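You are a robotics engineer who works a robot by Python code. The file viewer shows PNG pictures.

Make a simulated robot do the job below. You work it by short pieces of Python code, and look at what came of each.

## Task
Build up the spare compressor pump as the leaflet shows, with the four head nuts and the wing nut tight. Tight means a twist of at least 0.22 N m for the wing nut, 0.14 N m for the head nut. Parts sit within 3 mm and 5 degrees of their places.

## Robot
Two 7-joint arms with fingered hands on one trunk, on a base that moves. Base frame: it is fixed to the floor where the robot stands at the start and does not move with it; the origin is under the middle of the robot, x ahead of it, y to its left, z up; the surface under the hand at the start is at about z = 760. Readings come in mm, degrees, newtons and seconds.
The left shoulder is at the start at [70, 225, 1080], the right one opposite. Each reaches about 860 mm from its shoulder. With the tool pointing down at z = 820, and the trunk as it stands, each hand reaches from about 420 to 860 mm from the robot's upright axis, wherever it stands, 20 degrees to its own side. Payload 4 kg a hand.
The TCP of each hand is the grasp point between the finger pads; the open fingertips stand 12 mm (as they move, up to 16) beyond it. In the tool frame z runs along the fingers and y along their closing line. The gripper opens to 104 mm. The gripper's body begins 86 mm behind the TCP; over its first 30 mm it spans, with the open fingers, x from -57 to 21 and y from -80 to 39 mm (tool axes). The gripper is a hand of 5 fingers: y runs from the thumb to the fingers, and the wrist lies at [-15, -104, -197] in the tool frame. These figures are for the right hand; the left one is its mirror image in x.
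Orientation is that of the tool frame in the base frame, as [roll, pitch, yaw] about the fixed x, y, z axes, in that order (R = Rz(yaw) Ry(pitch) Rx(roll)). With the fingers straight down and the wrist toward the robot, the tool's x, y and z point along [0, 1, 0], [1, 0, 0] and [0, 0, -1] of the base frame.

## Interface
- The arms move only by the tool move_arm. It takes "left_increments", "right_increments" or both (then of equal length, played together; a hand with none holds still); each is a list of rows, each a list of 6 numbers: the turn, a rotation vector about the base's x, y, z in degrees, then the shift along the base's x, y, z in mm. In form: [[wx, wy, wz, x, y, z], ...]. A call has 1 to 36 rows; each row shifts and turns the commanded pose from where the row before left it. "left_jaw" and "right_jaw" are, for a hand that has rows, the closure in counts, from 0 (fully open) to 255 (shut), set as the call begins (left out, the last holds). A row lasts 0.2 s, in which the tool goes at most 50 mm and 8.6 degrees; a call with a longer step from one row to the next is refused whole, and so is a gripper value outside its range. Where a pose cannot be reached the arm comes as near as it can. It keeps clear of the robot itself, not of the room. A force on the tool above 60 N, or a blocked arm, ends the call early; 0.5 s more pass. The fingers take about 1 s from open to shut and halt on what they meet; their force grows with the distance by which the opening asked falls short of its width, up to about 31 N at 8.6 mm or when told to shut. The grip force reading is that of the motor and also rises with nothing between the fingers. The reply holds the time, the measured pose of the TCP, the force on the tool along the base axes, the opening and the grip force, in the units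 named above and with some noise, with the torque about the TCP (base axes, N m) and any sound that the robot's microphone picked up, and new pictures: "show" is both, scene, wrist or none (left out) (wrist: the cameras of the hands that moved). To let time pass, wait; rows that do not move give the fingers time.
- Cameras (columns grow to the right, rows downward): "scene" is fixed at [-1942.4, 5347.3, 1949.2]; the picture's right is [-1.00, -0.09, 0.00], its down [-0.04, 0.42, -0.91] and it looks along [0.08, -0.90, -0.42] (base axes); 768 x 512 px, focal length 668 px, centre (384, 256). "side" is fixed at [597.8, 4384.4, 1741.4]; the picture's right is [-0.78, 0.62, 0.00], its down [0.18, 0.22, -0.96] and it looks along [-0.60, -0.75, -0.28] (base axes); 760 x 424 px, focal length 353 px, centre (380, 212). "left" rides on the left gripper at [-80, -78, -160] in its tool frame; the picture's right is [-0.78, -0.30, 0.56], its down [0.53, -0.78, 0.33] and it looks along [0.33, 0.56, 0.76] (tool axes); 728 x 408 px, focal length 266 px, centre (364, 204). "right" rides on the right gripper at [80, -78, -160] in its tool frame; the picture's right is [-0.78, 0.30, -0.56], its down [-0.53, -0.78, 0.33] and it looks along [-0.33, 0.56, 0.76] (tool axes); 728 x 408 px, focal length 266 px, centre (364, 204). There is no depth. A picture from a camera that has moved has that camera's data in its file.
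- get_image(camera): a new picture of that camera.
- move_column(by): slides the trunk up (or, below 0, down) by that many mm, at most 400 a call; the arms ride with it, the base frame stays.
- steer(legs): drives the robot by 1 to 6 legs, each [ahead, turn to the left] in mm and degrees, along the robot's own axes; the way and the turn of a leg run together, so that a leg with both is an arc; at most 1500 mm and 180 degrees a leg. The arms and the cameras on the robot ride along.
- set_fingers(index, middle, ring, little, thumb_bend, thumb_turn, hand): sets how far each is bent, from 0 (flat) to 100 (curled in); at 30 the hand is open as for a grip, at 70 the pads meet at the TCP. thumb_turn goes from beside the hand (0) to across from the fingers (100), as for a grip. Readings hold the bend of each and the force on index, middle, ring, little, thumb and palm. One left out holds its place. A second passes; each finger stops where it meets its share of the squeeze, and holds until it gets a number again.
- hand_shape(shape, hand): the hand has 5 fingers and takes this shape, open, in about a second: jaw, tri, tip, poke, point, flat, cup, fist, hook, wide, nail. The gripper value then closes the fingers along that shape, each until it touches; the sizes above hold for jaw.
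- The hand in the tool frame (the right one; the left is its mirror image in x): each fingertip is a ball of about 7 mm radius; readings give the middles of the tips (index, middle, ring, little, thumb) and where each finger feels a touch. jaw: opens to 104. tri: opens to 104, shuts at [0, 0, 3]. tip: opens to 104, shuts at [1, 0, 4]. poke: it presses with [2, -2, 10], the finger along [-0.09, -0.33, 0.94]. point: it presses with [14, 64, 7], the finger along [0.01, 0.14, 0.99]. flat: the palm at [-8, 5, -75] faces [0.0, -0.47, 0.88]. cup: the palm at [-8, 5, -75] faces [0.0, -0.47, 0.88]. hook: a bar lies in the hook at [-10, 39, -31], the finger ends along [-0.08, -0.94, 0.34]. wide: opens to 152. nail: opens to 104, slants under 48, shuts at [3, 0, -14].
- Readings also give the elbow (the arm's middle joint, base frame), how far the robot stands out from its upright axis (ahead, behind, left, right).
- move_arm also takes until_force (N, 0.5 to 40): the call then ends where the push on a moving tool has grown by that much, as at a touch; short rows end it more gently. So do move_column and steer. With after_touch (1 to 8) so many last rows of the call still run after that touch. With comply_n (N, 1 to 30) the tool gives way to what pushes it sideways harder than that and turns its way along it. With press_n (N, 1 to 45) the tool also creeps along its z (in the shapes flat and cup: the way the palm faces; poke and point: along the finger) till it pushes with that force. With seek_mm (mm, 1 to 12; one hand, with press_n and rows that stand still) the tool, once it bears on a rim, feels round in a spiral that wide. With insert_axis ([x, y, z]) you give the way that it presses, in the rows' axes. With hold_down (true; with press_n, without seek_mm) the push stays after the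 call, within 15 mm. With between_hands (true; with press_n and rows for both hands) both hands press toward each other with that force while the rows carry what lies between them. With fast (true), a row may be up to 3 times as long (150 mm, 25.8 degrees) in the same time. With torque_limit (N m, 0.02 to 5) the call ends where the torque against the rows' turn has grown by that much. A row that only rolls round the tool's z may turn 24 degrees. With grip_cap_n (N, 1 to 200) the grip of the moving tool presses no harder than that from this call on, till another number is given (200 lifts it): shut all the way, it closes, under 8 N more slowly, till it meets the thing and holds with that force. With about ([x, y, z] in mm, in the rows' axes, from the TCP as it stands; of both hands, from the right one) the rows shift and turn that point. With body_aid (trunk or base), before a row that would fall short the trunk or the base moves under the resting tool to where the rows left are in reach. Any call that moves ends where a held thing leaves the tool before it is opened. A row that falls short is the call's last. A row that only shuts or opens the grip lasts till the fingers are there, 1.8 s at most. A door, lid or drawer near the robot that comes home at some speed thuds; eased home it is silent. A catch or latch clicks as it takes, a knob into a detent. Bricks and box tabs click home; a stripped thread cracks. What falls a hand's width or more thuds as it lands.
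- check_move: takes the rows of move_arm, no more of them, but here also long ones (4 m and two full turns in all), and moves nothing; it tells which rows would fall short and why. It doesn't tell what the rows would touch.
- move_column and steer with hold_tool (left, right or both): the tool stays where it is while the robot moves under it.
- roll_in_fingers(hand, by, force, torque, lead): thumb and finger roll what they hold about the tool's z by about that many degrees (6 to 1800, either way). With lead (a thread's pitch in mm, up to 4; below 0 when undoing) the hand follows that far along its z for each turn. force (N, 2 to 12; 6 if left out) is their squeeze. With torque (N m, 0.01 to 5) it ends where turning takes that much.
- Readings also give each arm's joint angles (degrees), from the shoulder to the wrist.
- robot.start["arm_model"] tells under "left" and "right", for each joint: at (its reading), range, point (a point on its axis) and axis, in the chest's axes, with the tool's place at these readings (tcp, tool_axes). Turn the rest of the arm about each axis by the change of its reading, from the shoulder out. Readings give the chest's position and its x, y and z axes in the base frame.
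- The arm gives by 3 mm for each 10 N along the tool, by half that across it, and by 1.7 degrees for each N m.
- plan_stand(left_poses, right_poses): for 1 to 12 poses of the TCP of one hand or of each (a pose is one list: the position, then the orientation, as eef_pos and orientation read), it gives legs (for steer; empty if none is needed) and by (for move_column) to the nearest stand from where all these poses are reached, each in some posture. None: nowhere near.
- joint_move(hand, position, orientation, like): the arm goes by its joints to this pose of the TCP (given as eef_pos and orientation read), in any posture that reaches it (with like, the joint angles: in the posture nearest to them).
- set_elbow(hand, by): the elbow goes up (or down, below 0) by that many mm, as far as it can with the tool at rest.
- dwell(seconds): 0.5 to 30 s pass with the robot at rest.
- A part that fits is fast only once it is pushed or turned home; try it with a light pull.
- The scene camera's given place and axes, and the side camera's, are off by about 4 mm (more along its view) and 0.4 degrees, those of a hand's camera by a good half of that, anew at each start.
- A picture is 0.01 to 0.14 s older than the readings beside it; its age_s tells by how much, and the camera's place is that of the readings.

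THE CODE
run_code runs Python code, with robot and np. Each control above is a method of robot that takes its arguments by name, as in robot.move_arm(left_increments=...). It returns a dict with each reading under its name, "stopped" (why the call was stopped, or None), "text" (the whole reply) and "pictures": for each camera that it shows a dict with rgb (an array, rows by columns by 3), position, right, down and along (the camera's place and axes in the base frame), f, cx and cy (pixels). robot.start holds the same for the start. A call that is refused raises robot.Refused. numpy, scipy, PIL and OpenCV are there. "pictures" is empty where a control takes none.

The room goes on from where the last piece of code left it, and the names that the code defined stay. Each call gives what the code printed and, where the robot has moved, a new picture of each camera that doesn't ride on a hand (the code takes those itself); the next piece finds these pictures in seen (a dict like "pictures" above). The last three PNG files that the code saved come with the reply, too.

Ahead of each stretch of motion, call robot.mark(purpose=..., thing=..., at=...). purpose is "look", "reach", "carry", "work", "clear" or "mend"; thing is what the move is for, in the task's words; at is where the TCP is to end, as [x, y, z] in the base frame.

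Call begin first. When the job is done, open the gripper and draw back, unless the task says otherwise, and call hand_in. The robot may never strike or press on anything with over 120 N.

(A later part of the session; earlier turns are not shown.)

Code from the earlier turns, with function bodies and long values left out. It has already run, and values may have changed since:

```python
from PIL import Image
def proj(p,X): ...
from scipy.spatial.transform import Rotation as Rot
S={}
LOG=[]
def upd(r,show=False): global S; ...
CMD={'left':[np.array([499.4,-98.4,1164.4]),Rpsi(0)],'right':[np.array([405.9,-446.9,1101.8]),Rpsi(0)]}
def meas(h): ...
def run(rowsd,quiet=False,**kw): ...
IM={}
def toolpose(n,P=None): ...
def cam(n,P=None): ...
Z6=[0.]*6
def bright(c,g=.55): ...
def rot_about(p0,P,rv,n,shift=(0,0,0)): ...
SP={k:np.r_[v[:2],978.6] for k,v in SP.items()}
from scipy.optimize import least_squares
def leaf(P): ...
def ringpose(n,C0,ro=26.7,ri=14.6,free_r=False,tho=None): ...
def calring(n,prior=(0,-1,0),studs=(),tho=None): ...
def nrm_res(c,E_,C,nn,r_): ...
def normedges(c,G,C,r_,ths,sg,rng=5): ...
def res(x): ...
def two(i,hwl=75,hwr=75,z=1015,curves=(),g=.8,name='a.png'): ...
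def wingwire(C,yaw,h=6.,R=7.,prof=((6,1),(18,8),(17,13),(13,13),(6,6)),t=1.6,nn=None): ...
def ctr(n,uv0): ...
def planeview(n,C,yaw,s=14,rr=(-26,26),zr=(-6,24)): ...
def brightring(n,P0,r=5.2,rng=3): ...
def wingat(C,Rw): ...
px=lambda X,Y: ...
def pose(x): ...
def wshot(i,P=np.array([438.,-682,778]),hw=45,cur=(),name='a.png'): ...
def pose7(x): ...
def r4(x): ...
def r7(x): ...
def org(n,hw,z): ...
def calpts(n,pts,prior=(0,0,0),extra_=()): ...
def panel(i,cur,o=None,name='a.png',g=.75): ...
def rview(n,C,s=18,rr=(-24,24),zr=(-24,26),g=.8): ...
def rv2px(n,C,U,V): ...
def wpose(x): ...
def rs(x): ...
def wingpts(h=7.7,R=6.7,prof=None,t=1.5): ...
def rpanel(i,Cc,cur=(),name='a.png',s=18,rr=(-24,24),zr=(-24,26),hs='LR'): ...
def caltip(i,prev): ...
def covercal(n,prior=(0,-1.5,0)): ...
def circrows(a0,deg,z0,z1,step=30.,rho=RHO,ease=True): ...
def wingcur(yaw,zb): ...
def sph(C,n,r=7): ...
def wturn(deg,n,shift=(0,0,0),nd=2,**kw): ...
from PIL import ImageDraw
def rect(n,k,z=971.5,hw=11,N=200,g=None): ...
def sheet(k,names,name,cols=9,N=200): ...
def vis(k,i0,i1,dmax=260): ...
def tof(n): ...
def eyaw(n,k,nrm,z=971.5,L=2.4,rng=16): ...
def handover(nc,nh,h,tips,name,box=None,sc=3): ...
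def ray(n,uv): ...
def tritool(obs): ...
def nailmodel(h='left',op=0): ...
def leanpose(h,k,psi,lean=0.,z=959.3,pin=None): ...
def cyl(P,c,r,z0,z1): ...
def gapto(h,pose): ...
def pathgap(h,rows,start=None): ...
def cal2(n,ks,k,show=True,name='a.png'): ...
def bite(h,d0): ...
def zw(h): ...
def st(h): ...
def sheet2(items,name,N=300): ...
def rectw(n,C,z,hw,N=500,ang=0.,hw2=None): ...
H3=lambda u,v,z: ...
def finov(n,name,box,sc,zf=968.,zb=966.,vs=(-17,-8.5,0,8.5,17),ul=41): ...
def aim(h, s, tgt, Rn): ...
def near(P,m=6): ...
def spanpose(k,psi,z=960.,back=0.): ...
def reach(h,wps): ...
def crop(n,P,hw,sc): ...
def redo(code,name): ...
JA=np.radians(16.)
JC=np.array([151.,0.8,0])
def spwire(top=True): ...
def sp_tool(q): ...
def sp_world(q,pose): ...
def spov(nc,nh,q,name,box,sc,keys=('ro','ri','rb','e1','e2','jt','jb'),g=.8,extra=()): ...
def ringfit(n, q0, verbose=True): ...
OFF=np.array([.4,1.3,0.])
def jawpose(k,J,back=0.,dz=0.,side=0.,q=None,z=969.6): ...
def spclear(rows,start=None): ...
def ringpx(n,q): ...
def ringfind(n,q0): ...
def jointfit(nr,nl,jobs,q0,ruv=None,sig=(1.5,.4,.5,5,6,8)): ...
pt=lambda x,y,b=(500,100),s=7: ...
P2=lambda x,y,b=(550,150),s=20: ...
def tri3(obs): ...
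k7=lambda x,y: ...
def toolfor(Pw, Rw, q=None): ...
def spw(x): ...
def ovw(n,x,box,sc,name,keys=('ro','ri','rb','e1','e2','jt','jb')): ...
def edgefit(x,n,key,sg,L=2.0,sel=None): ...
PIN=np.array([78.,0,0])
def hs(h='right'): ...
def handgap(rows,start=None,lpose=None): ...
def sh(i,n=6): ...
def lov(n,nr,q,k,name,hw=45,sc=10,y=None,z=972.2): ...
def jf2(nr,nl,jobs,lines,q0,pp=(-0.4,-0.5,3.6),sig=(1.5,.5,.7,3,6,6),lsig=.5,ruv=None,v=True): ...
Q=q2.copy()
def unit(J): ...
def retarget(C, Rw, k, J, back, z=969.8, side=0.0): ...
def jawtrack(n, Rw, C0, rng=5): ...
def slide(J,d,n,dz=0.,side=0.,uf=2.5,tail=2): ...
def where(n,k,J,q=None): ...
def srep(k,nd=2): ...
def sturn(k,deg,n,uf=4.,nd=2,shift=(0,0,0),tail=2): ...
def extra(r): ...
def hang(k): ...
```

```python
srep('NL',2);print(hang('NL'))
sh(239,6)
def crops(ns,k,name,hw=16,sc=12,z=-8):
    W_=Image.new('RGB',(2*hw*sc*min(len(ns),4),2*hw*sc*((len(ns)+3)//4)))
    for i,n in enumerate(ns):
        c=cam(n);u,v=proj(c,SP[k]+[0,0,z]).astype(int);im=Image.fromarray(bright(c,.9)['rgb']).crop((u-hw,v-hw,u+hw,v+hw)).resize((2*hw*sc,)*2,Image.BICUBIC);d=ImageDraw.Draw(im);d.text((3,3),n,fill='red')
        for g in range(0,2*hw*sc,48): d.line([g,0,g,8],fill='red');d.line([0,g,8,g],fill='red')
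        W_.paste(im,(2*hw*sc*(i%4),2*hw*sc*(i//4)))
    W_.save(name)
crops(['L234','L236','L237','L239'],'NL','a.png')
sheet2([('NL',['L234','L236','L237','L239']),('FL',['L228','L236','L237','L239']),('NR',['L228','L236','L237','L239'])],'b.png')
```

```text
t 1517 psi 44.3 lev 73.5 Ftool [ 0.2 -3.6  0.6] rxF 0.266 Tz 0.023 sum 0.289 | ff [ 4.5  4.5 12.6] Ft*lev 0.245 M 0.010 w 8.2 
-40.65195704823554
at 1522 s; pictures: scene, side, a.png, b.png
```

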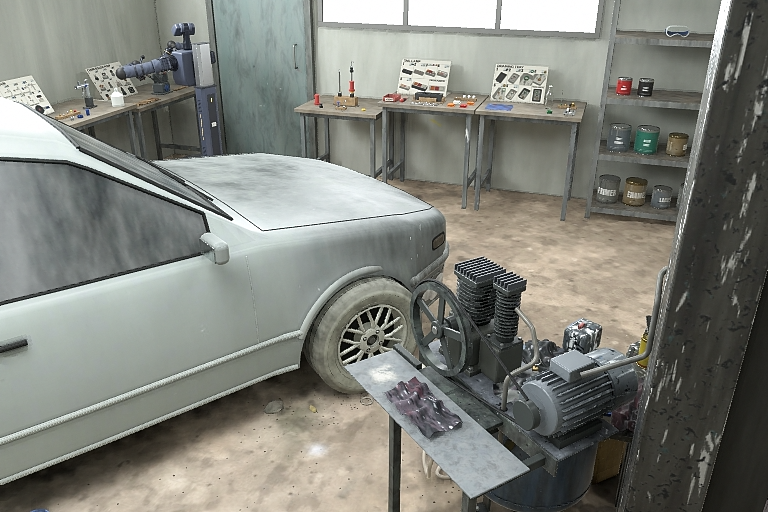

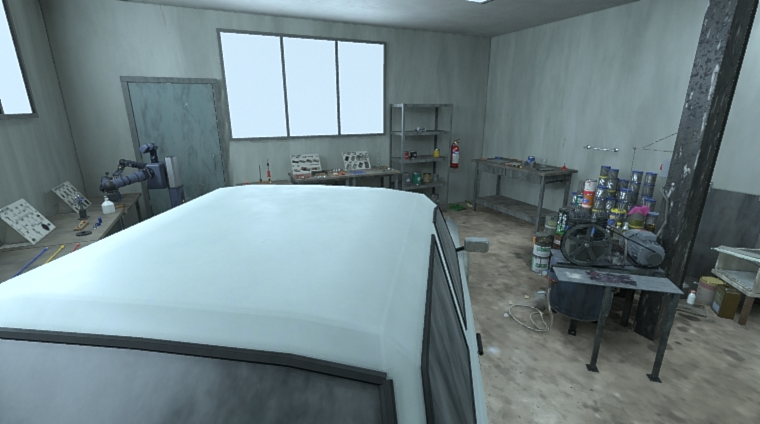

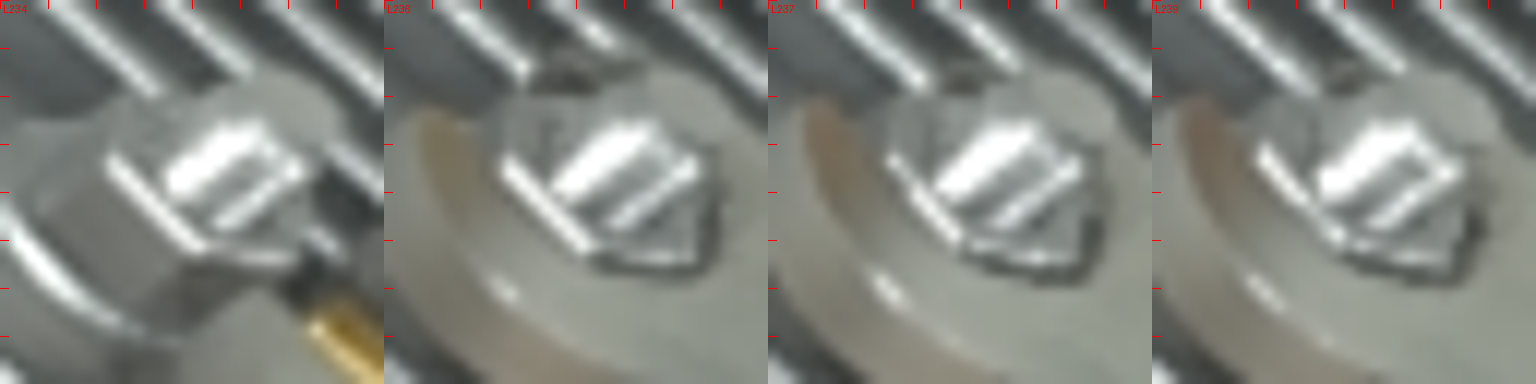

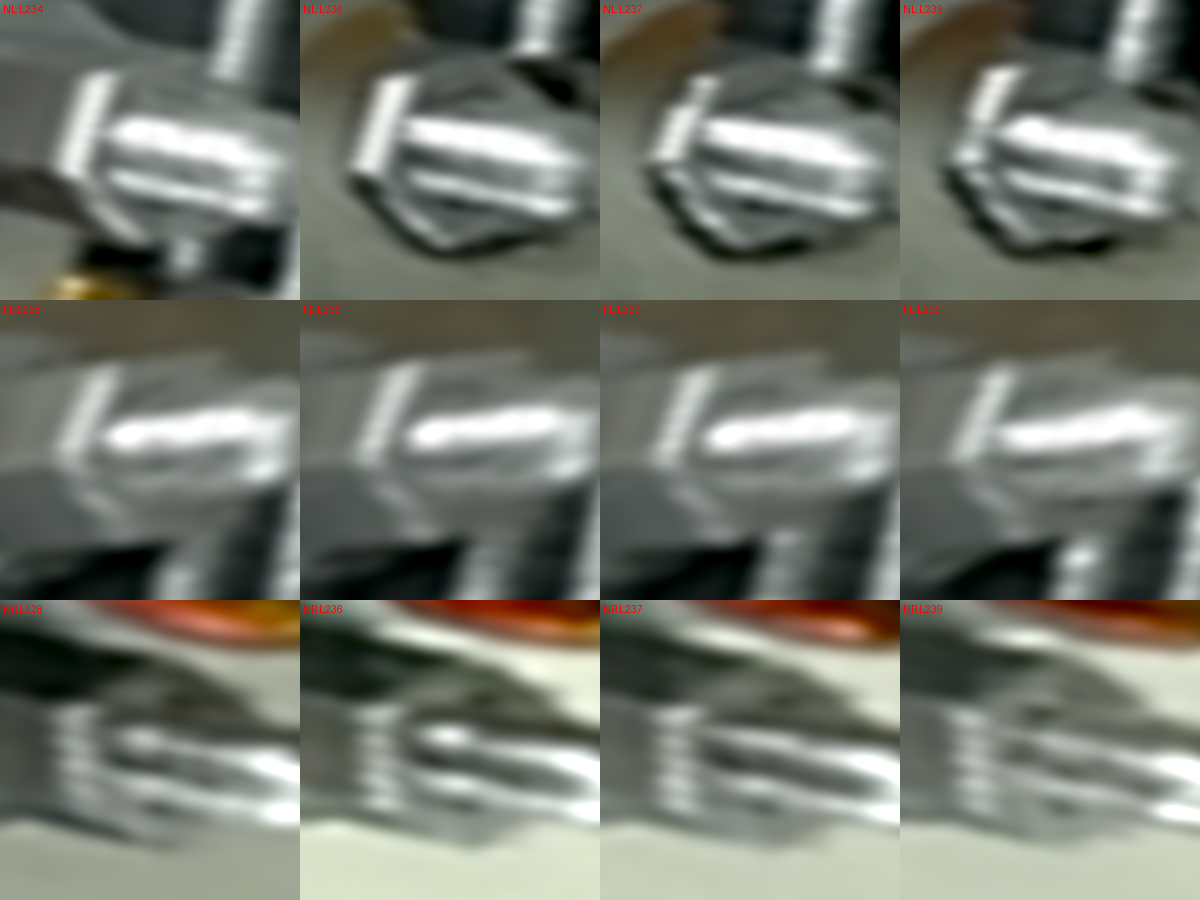

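```python
sturn('NL',-5,4,uf=None,nd=1);print(hang('NL'))
sturn('NL',-2,2,uf=None,nd=1);print(hang('NL'))
```

```text
t 1526 psi 49.3 lev 73.7 Ftool [0.1 0.5 0.8] rxF -0.034 Tz 0.030 sum -0.004 | ff [ 6.2  6.2 11.9] Ft*lev -0.044 M 0.010 w 8.9 
-37.126881431018276
t 1528 psi 51.1 lev 74.1 Ftool [0.1 0.2 0.3] rxF -0.018 Tz 0.010 sum -0.008 | ff [ 6.2  5.8 11.6] Ft*lev -0.044 M 0.008 w 10.0 
-36.22888176389051
at 1528 s; pictures: scene, side
```

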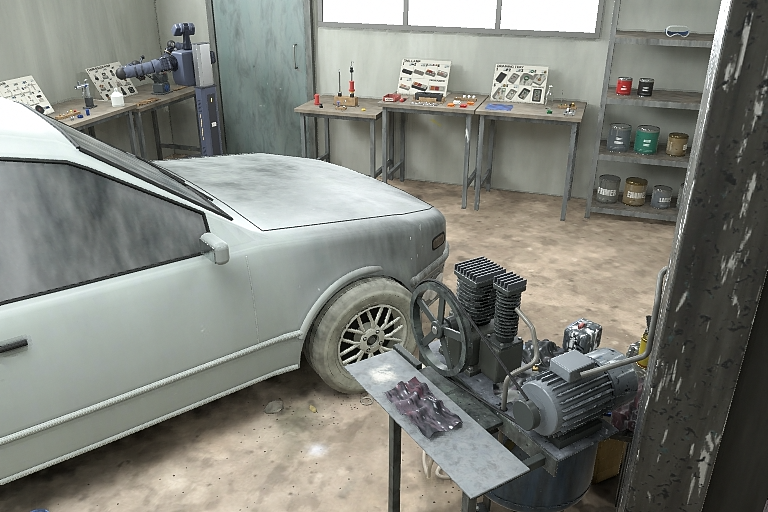

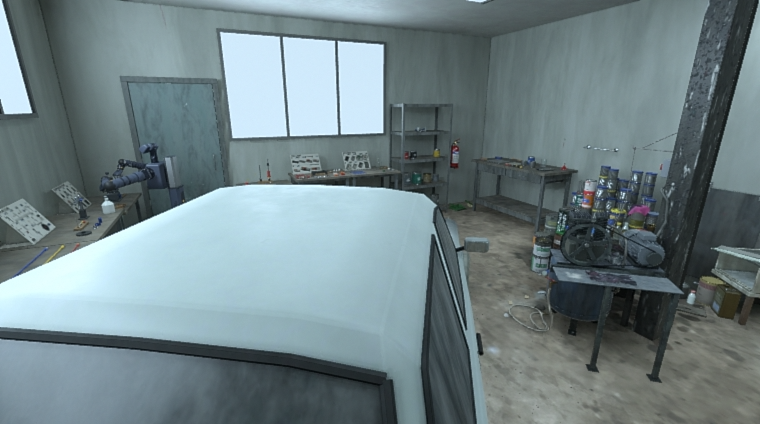

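```python
sh(240,8)
for n in ('L234','L236','L237','L239','L240'):
    pass
crops(['L234','L236','L237','L239','L240'],'NL','a.png')
sheet2([('NL',['L234','L236','L237','L239','L240'])],'b.png')
qq=ringfit('R240',Q)
print(S['right_eef_pos'],CMD['right'][0])
```

```text
R240 q [-0.4 -0.6  3.4  0.9  1.3 -0.3] 65 rms 0.26
[461.2, -325.4, 972.8] [ 460.2 -326.7  971.4]
at 1536 s; pictures: a.png, b.png
```

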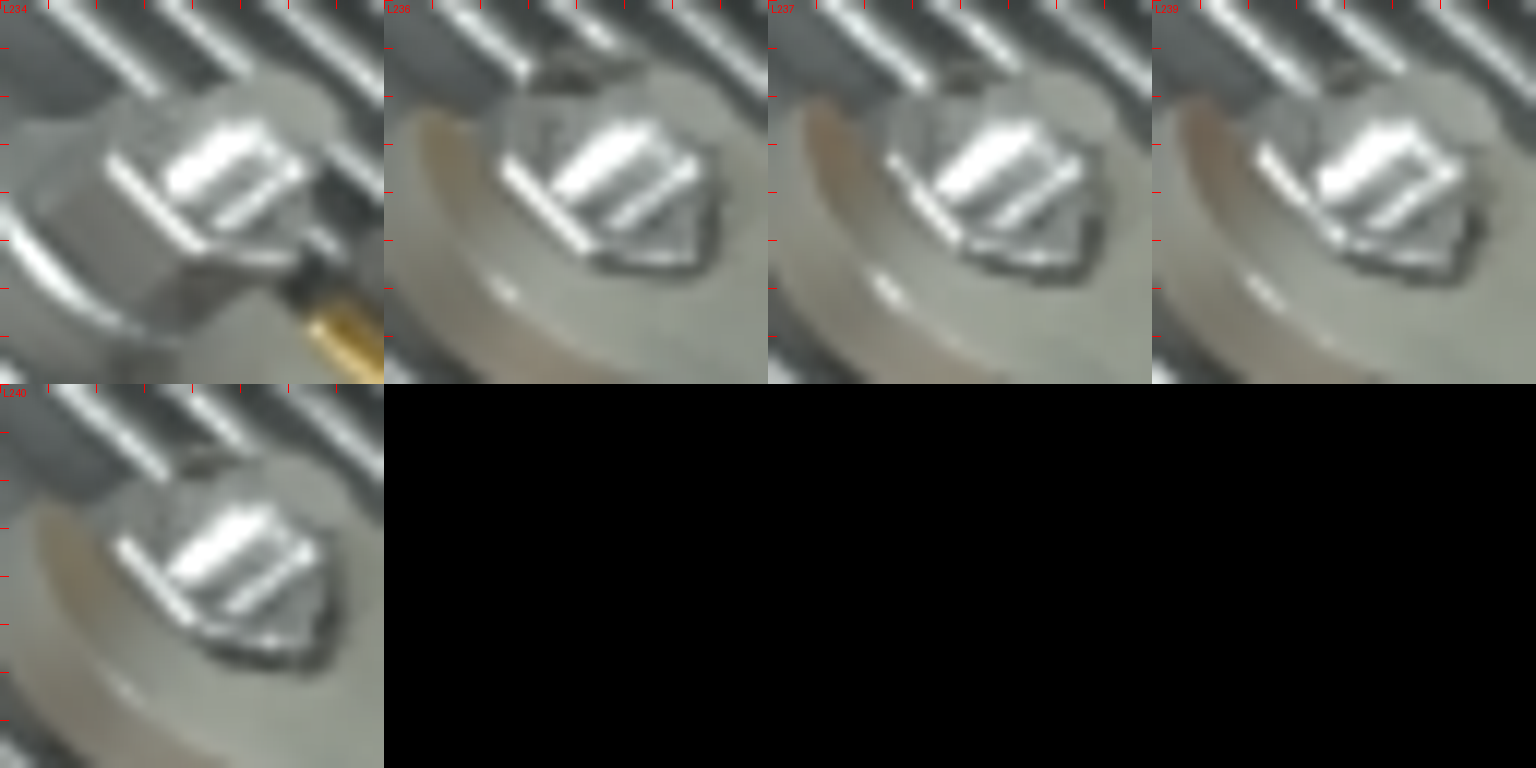

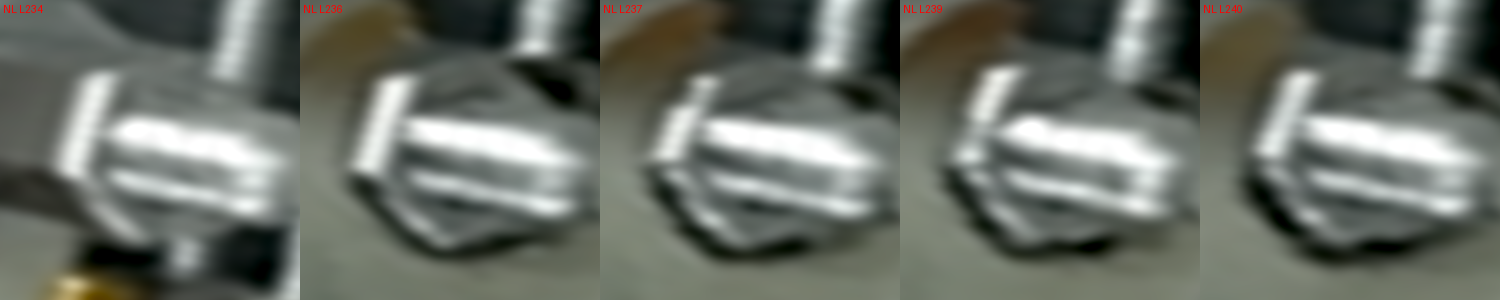

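```python
t_=sturn('NL',-2,2,uf=None,nd=1);print(hang('NL'))
if t_>-.1: t_=sturn('NL',-1.2,2,uf=None,nd=1);print(hang('NL'))
```

```text
t 1539 psi 53.1 lev 74.6 Ftool [0.7 1.4 0.9] rxF -0.104 Tz 0.040 sum -0.064 | ff [ 5.6  6.9 11.1] Ft*lev -0.119 M 0.022 w 10.8 
-33.186685877016245
t 1541 psi 54.4 lev 74.0 Ftool [0.9 2.  0.6] rxF -0.153 Tz 0.010 sum -0.143 | ff [ 5.4  7.  10.4] Ft*lev -0.163 M 0.024 w 9.2 
-32.43192356134371
at 1541 s; pictures: scene, side
```

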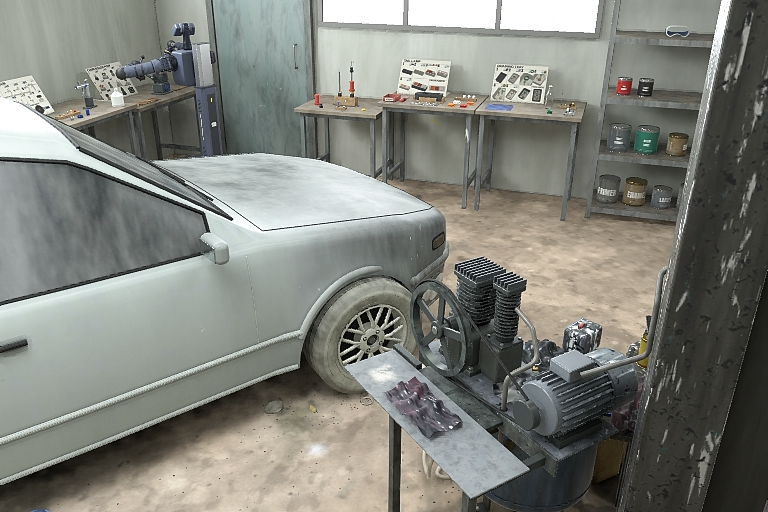

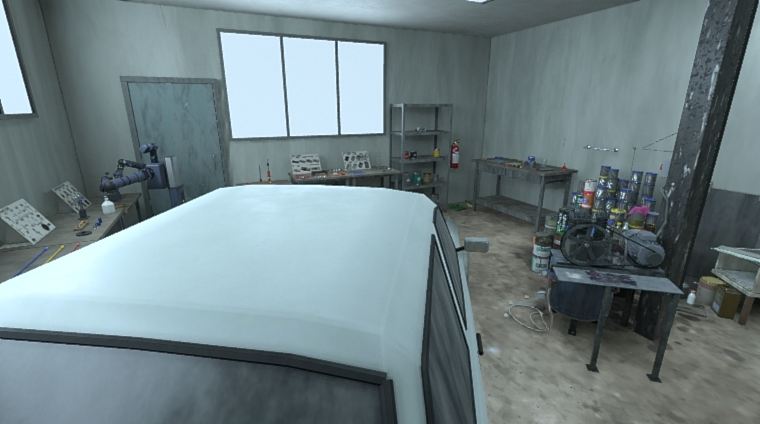

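```python
sh(241,8)
crops(['L236','L239','L240','L241'],'NL','a.png')
sheet2([('NL',['L234','L236','L237','L239','L240','L241'])],'b.png',N=250)
srep('NL',1)
```

```text
t 1551 psi 54.4 lev 74.0 Ftool [1.  2.1 0.6] rxF -0.159 Tz 0.000 sum -0.159 | ff [ 5.4  7.  10.6] Ft*lev -0.155 M 0.024 w 9.2
at 1551 s; pictures: scene, side, a.png, b.png
```

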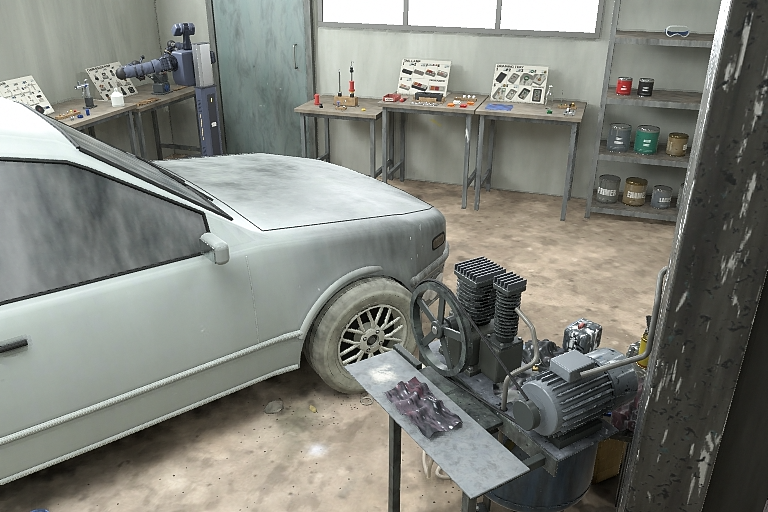

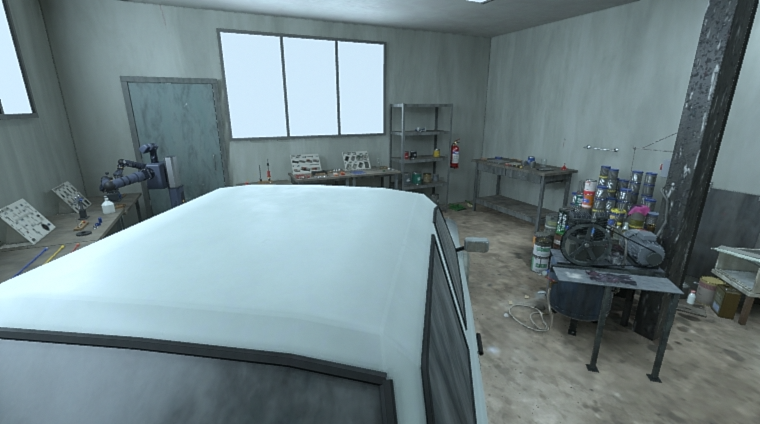

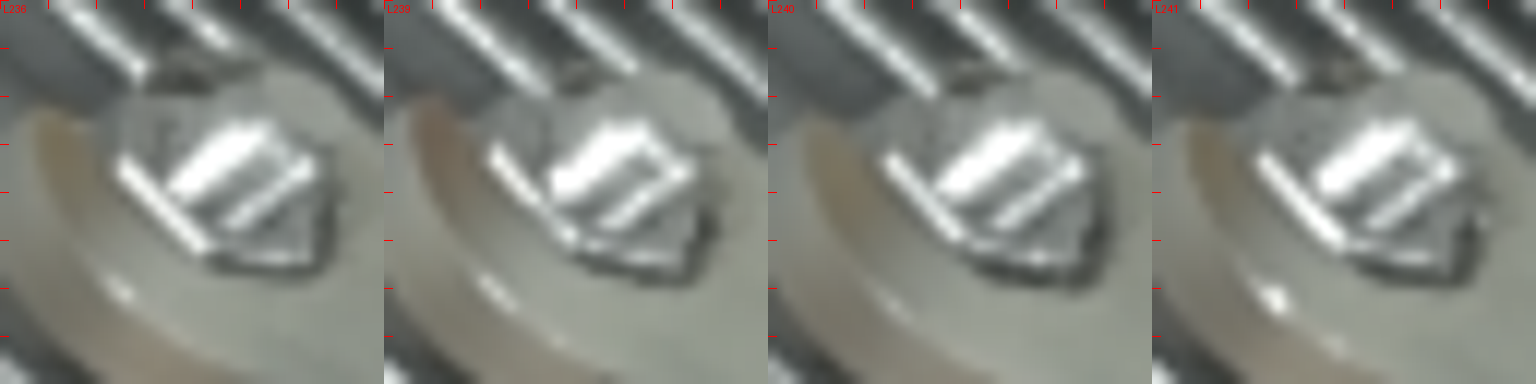

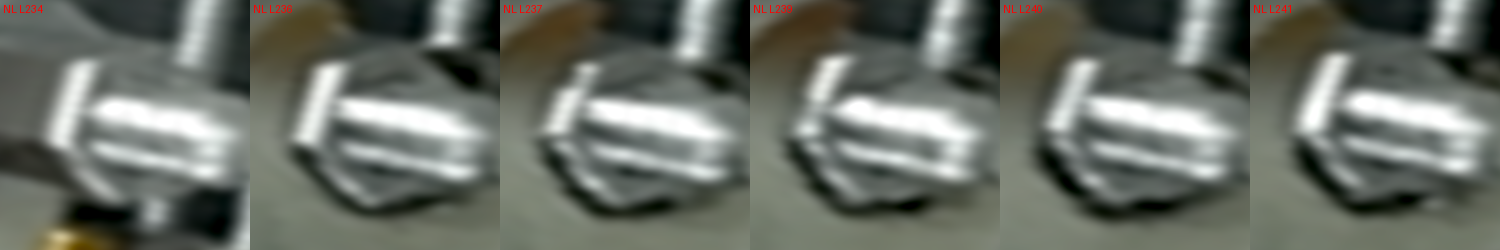

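```python
t_=sturn('NL',7.5,5,uf=None,nd=1);print(hang('NL'))
for i in range(4):
    if t_>.27: break
    t_=sturn('NL',1.3,2,uf=None,nd=1);print(hang('NL'))
```

```text
t 1555 psi 47.1 lev 72.5 Ftool [-0.1 -1.1  0.5] rxF 0.080 Tz 0.045 sum 0.125 | ff [ 4.4  6.2 11.8] Ft*lev 0.069 M 0.026 w 9.1 
-38.964418668942805
t 1557 psi 45.8 lev 73.5 Ftool [ 1.6 -1.7  0.8] rxF 0.119 Tz 0.045 sum 0.164 | ff [ 4.4  5.9 12. ] Ft*lev 0.118 M 0.024 w 8.9 
-40.981699569639645
t 1559 psi 44.5 lev 73.3 Ftool [ 1.3 -3.9  0.5] rxF 0.282 Tz 0.040 sum 0.322 | ff [ 3.8  5.5 12.9] Ft*lev 0.245 M 0.025 w 8.8 
-42.187458147038974
at 1559 s; pictures: scene, side
```

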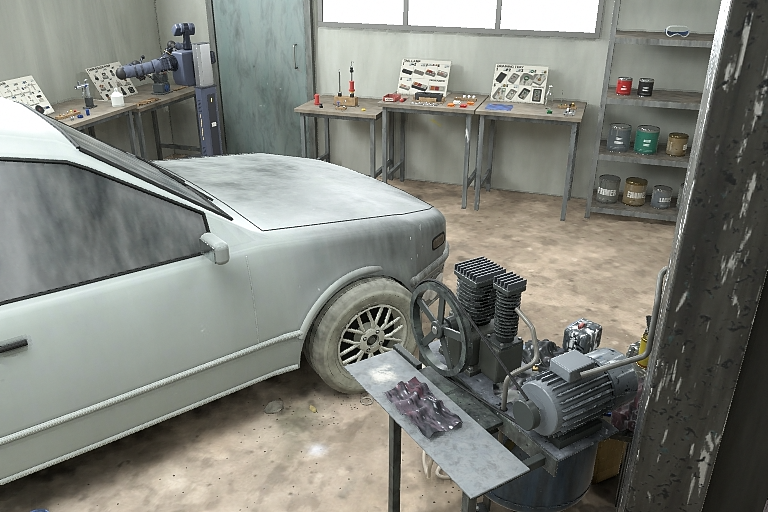

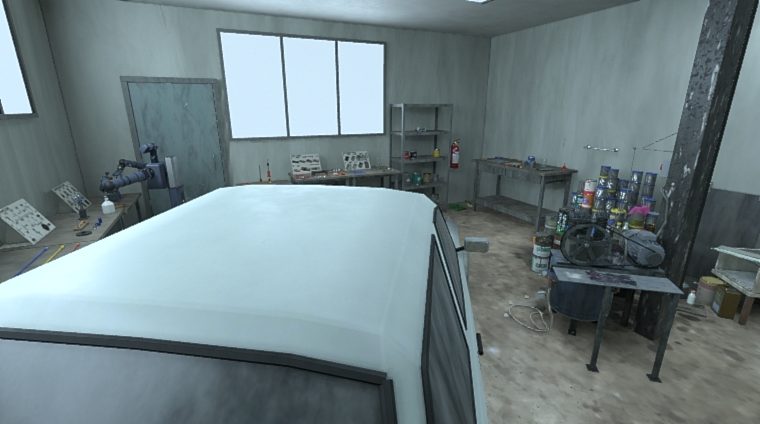

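```python
sh(242,6)
sturn('NL',-5,3,uf=None,nd=0,tail=0)
run({'right':[[0,0,0,0,0,1.],[0,0,0,0,0,1.2],Z6,Z6]},quiet=True);srep('NL',0);print(hang('NL'),S['right_eef_pos'])
sh(243,6);qq=ringfit('R243',Q)
crops(['L236','L241','L242','L243'],'NL','a.png',hw=22,sc=9)
```

```text
t 1567 psi 49.5 lev 73.1 Ftool [0.5 1.1 1.5] rxF -0.077 Tz 0.030 sum -0.047 | ff [ 5.2  6.1 10.8] Ft*lev -0.051 M 0.018 w 9.1 
t 1568 psi 49.4 lev 73.5 Ftool [0.6 0.8 1.1] rxF -0.057 Tz 0.010 sum -0.047 | ff [ 5.5  6.1 11.4] Ft*lev -0.029 M 0.016 w 8.6 
-37.26803440125243 [462.5, -324.7, 974.5]
R243 q [-0.4 -0.6  3.4 -0.4  1.2 -0.2] 65 rms 0.24
at 1572 s; pictures: scene, side, a.png
```

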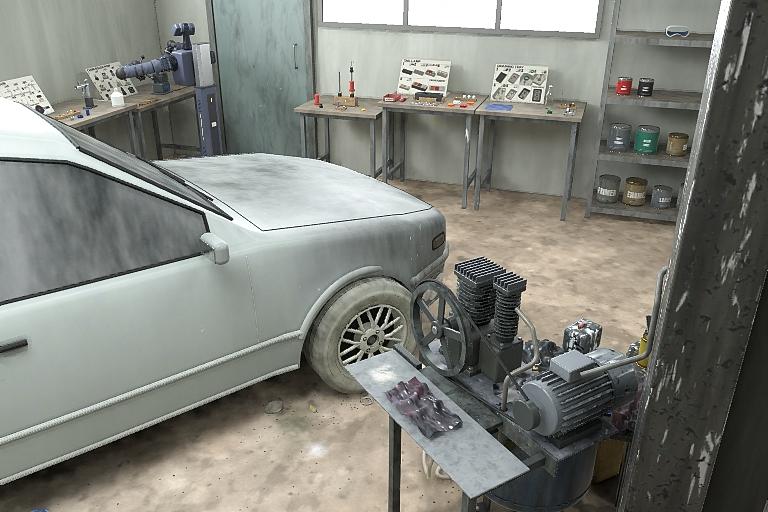

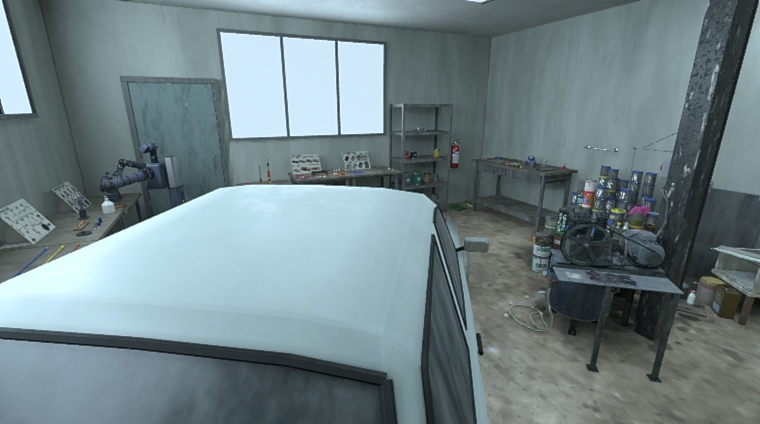

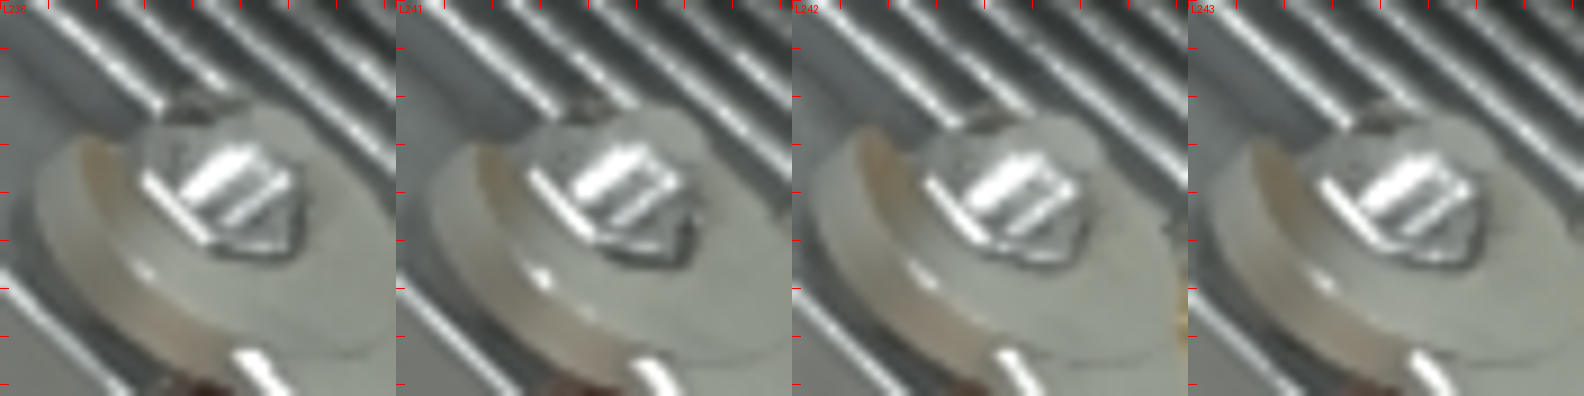

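```python
sturn('NL',1,3,uf=None,nd=0,shift=(0,0,2.2));print(hang('NL'),S['right_eef_pos'])
sh(244,6);qq=ringfit('R244',Q)
crops(['L236','L242','L243','L244'],'NL','a.png',hw=22,sc=9)
```

```text
t 1575 psi 48.4 lev 72.7 Ftool [0.8 0.2 1.1] rxF -0.014 Tz 0.030 sum 0.016 | ff [ 5.6  6.  11.5] Ft*lev -0.022 M 0.014 w 8.5 
-37.96644216506536 [463.7, -324.5, 976.2]
R244 q [-0.4 -0.6  3.4 -0.5  2.2 -0.6] 65 rms 0.25
at 1579 s; pictures: scene, side, a.png
```

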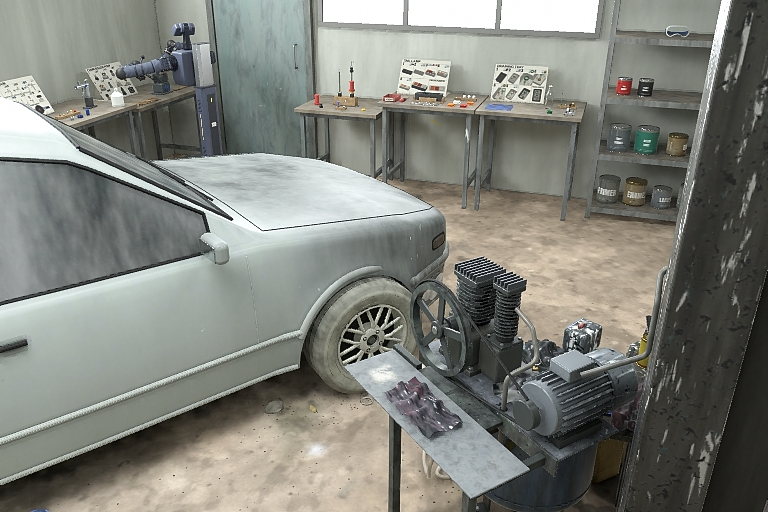

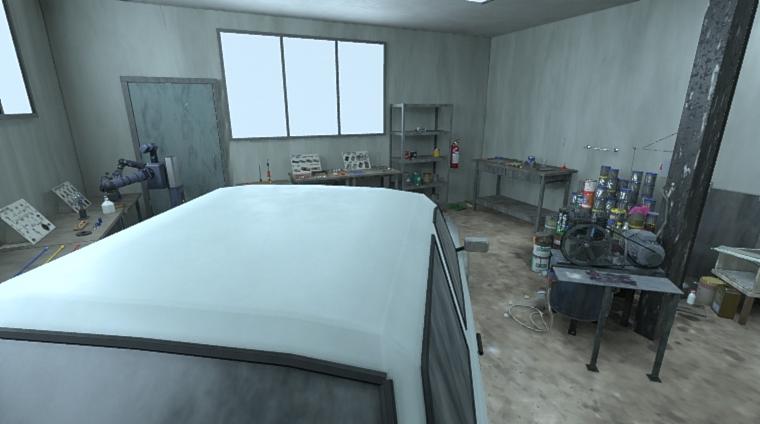

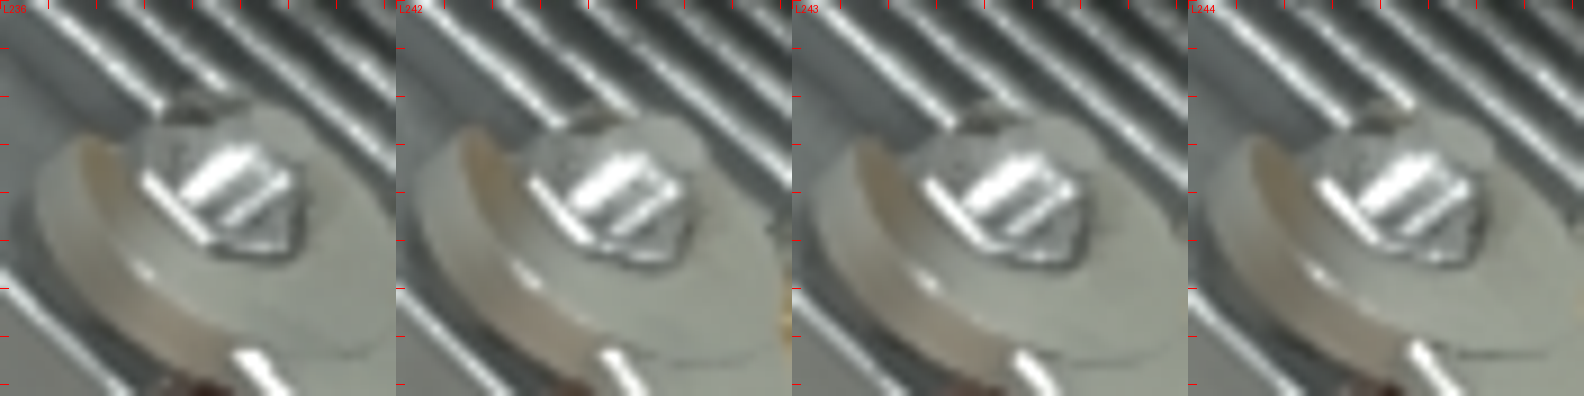

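```python
slide(-23,-1.6,2,uf=None);srep('NL',1);print(hang('NL'),S['right_eef_pos'])
sh(245,6);qq=ringfit('R245',Q)
crops(['L236','L243','L244','L245'],'NL','a.png',hw=22,sc=9)
```

```text
None
1582.3 w 9.1 ff [5.3, 6.0, 0.0, 0.1, 11.1, 0.0] tips [[8.7, 11.2, 4.8], [-7.9, 11.5, 3.8], [0.2, -11.9, 2.2]] touch [[7.7, 6.3, 3.8], [-8.3, 6.9, 4.7], [0.9, -7.1, 2.6]] F [0.19, -0.09, -1.08] T [0.02, 0.0, 0.01] 
t 1583 psi 48.5 lev 75.2 Ftool [-0.5  0.2  1.1] rxF -0.010 Tz -0.005 sum -0.015 | ff [ 5.2  6.  11.1] Ft*lev -0.030 M 0.017 w 9.1 
-37.54890069833905 [461.4, -323.4, 975.4]
R245 q [-0.5 -0.6  3.4  0.1  2.5 -1. ] 65 rms 0.24
at 1588 s; pictures: scene, side, a.png
```

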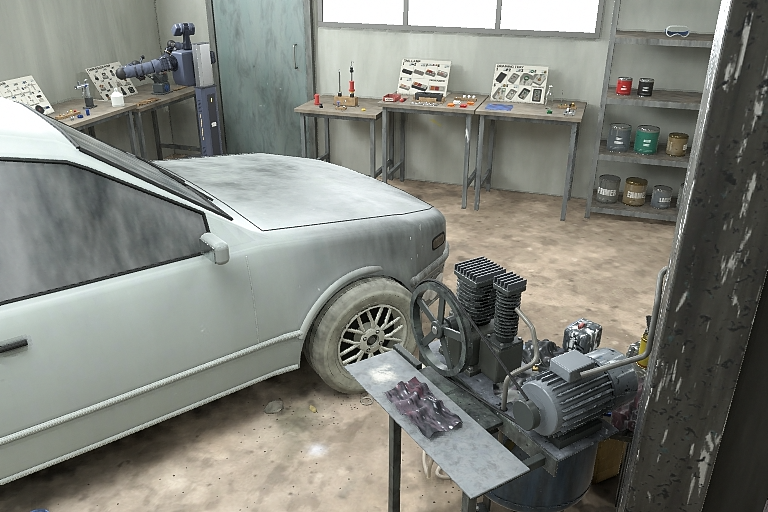

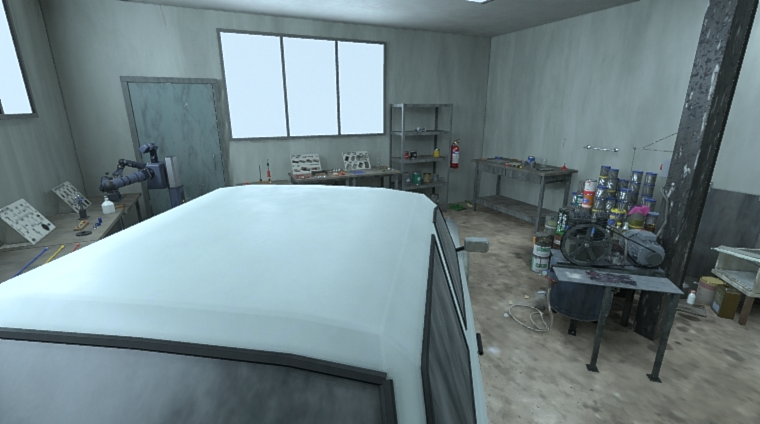

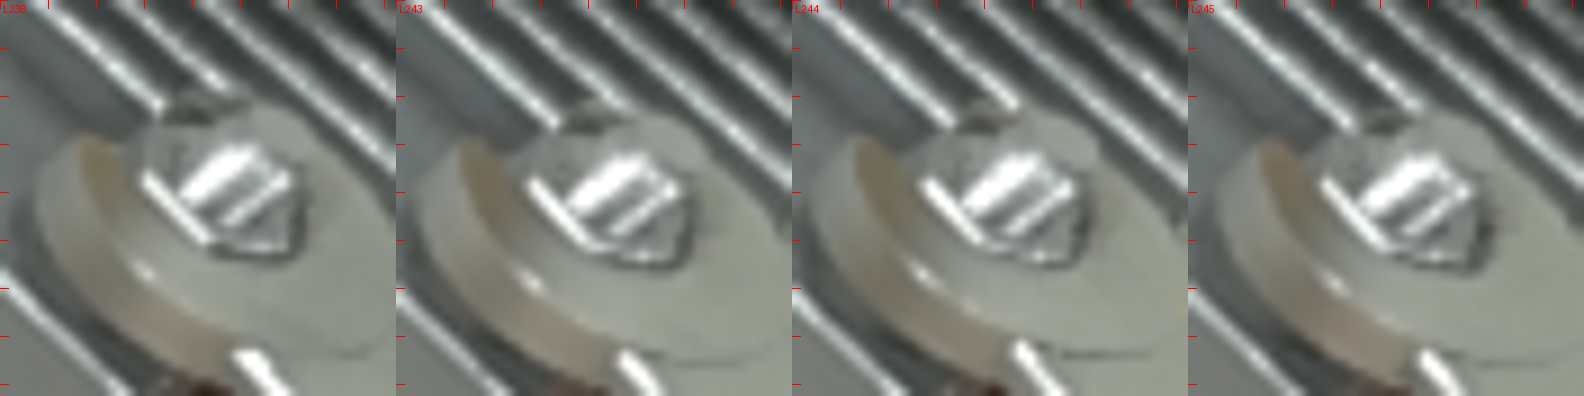

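```python
def spdir(n,k,q0=None,zj=969.2,v=True):
    q0=Q if q0 is None else q0
    qq=ringfit(n,q0,False);pose=toolpose(n);c=cam(n);o,Rw=sp_world(qq,pose);ruv=proj(c,o+Rw@[0,0,4.5]);Cj=np.r_[SP[k][:2],zj]
    def mk(x):
        R_=Rot.from_euler('ZYX',[x[0],x[1],0],degrees=True).as_matrix();return Cj-R_@(JC+x[2]*np.array([np.cos(JA),np.sin(JA),0])),R_
    def f(x):
        o,R_=mk(x);pt=pose[1].T@(o+R_@PIN-pose[0]);return np.r_[(proj(c,o+R_@[0,0,4.5])-ruv)/.2,(pt[2]-3.5)/.6,(x[2]-.8)/1.]
    s=least_squares(f,[np.degrees(np.arctan2(Rw[1,0],Rw[0,0])),0,0]);o,R_=mk(s.x);pt=pose[1].T@(o+R_@PIN-pose[0])
    if v: print(n,'J %.1f pitch %.1f back %.1f'%(s.x[0]+16,s.x[1],s.x[2]),'pinch in tool',np.round(pt,1),'res',np.round(s.fun,1))
    return s.x[0]+16
for i,t_ in zip(range(236,246),(0,.055,.255,.26,-.035,-.14,.29,-.02,0,-.01)):
    print(t_,end=' ');spdir('R%d'%i,'NL')
```

```text
0 R236 J -17.6 pitch -0.4 back 0.6 pinch in tool [-1.   0.9  3.5] res [-0.  -0.  -0.  -0.2]
0.055 R237 J -24.0 pitch -0.8 back 0.5 pinch in tool [-0.4 -0.   3.5] res [-0.  -0.  -0.  -0.3]
0.255 R238 J -25.5 pitch -0.3 back -0.1 pinch in tool [-0.5 -0.4  3.4] res [-0.1 -0.  -0.1 -0.9]
0.26 R239 J -25.6 pitch -0.3 back -0.1 pinch in tool [-0.2 -0.3  3.4] res [-0.1 -0.  -0.1 -0.9]
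-0.035 R240 J -21.8 pitch -0.2 back 0.6 pinch in tool [-0.4  0.9  3.5] res [-0.  -0.  -0.  -0.2]
-0.14 R241 J -18.6 pitch -0.7 back 1.1 pinch in tool [-0.3  0.9  3.5] res [0.  0.  0.  0.3]
0.29 R242 J -26.5 pitch -0.6 back 0.3 pinch in tool [-0.5 -0.8  3.5] res [-0.1 -0.  -0.1 -0.5]
-0.02 R243 J -22.9 pitch 1.5 back 0.2 pinch in tool [-0.2  0.5  3.4] res [-0.1 -0.  -0.1 -0.6]
0 R244 J -23.3 pitch 2.7 back -0.2 pinch in tool [-0.1  0.6  3.4] res [-0.1 -0.1 -0.2 -1. ]
-0.01 R245 J -23.4 pitch 2.6 back 1.3 pinch in tool [-0.3  0.5  3.5] res [0.  0.  0.1 0.5]
at 1588 s; pictures: none, as the robot has not moved
```

```python
L_=[]
for n,I in IM.items():
    try: c=cam(n)
    except Exception as e: continue
    P=SP['NL']-[0,0,7];d=P-c['position'];w=d@c['along']
    if w<=0: continue
    u,v=proj(c,P);el=np.degrees(np.arcsin(-d[2]/np.linalg.norm(d)))
    if 15<u<713 and 15<v<393 and np.linalg.norm(d)<300 and int(n[1:].rstrip('abcdefgh') or 0)>100: L_.append((n,round(np.linalg.norm(d)),round(el)))
print(L_);print(IM['L230'].keys())
```

```text
Traceback (most recent call last):
  File "code506", line 8, in <module>
    if 15<u<713 and 15<v<393 and np.linalg.norm(d)<300 and int(n[1:].rstrip('abcdefgh') or 0)>100: L_.append((n,round(np.linalg.norm(d)),round(el)))
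                                                           ~~~^^^^^^^^^^^^^^^^^^^^^^^^^^^^^^^
ValueError: invalid literal for int() with base 10: 'tmp'
at 1588 s; pictures: none, as the robot has not moved
```

```python
import re
def views(k,lo=100,dmax=300):
    L_=[]
    for n,I in IM.items():
        m=re.search(r'\d+',n)
        if not m or int(m.group())<lo: continue
        try: c=cam(n)
        except Exception as e: continue
        P=SP[k]-[0,0,7];d=P-c['position'];w=d@c['along']
        if w<=0: continue
        u,v=proj(c,P);el=np.degrees(np.arcsin(-d[2]/np.linalg.norm(d)))
        if 15<u<713 and 15<v<393 and np.linalg.norm(d)<dmax: L_.append(n)
    return L_
L_=views('NL',120);print(len(L_),L_);print(IM['L230'].keys())
def sheetN(k,ns,name,N=150,cols=10):
    W_=Image.new('RGB',(N*cols,N*((len(ns)+cols-1)//cols)))
    for i,n in enumerate(ns):
        im=rect(n,k,N=N);ImageDraw.Draw(im).text((3,3),n,fill='red');W_.paste(im,(N*(i%cols),N*(i//cols)))
    W_.save(name)
sheetN('NL',L_[:60],'a.png');sheetN('NL',L_[60:120],'b.png')
```

```text
152 ['L120', 'R120', 'L121', 'R121', 'L122', 'R122', 'L123', 'R123', 'L124', 'R124', 'L125', 'R125', 'L126', 'R126', 'L127', 'R127', 'L128', 'R128', 'L129', 'R129', 'L130', 'R130', 'L131', 'L132', 'L133', 'L134', 'L135', 'L136', 'L137', 'L138', 'L139', 'L140', 'L141', 'R142', 'R143', 'R144', 'R145', 'R146', 'R147', 'R148', 'R149', 'R150', 'R151', 'R152', 'R153', 'R154', 'R155', 'R156', 'R157', 'R158', 'R159', 'R160', 'R161', 'R162', 'R163', 'R164', 'R165', 'R166', 'R167', 'R168', 'R169', 'R170', 'R171', 'R172', 'R173', 'L175', 'L176', 'L177', 'L178', 'L179', 'L181', 'R181', 'L182', 'R182', 'L183', 'L186', 'L192', 'R192', 'L193', 'R193', 'L194', 'R194', 'L195', 'R195', 'L196', 'R196', 'L197', 'R197', 'L198', 'R198', 'L199',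 'R199', 'L200', 'R200', 'L201', 'R201', 'L202', 'R202', 'L203', 'R203', 'L204', 'R204', 'L205', 'L206', 'L207', 'L208', 'L209', 'L210', 'L211', 'L212', 'L213', 'L214', 'L216', 'L217', 'L219', 'L221', 'L223', 'R223', 'R224', 'L225', 'L226', 'L227', 'L228', 'L230', 'L231', 'L232', 'L233', 'R233', 'L234', 'R234', 'L235', 'R235', 'L236', 'R236', 'L237', 'R237', 'L238', 'R238', 'L239', 'R239', 'L240', 'R240', 'L241', 'R241', 'L242', 'R242', 'L243', 'R243', 'L244', 'R244', 'L245', 'R245']
dict_keys(['h', 'rgb', 'pos', 'R', 'd', 'raw', 'cmd'])
at 1588 s; pictures: a.png, b.png
```

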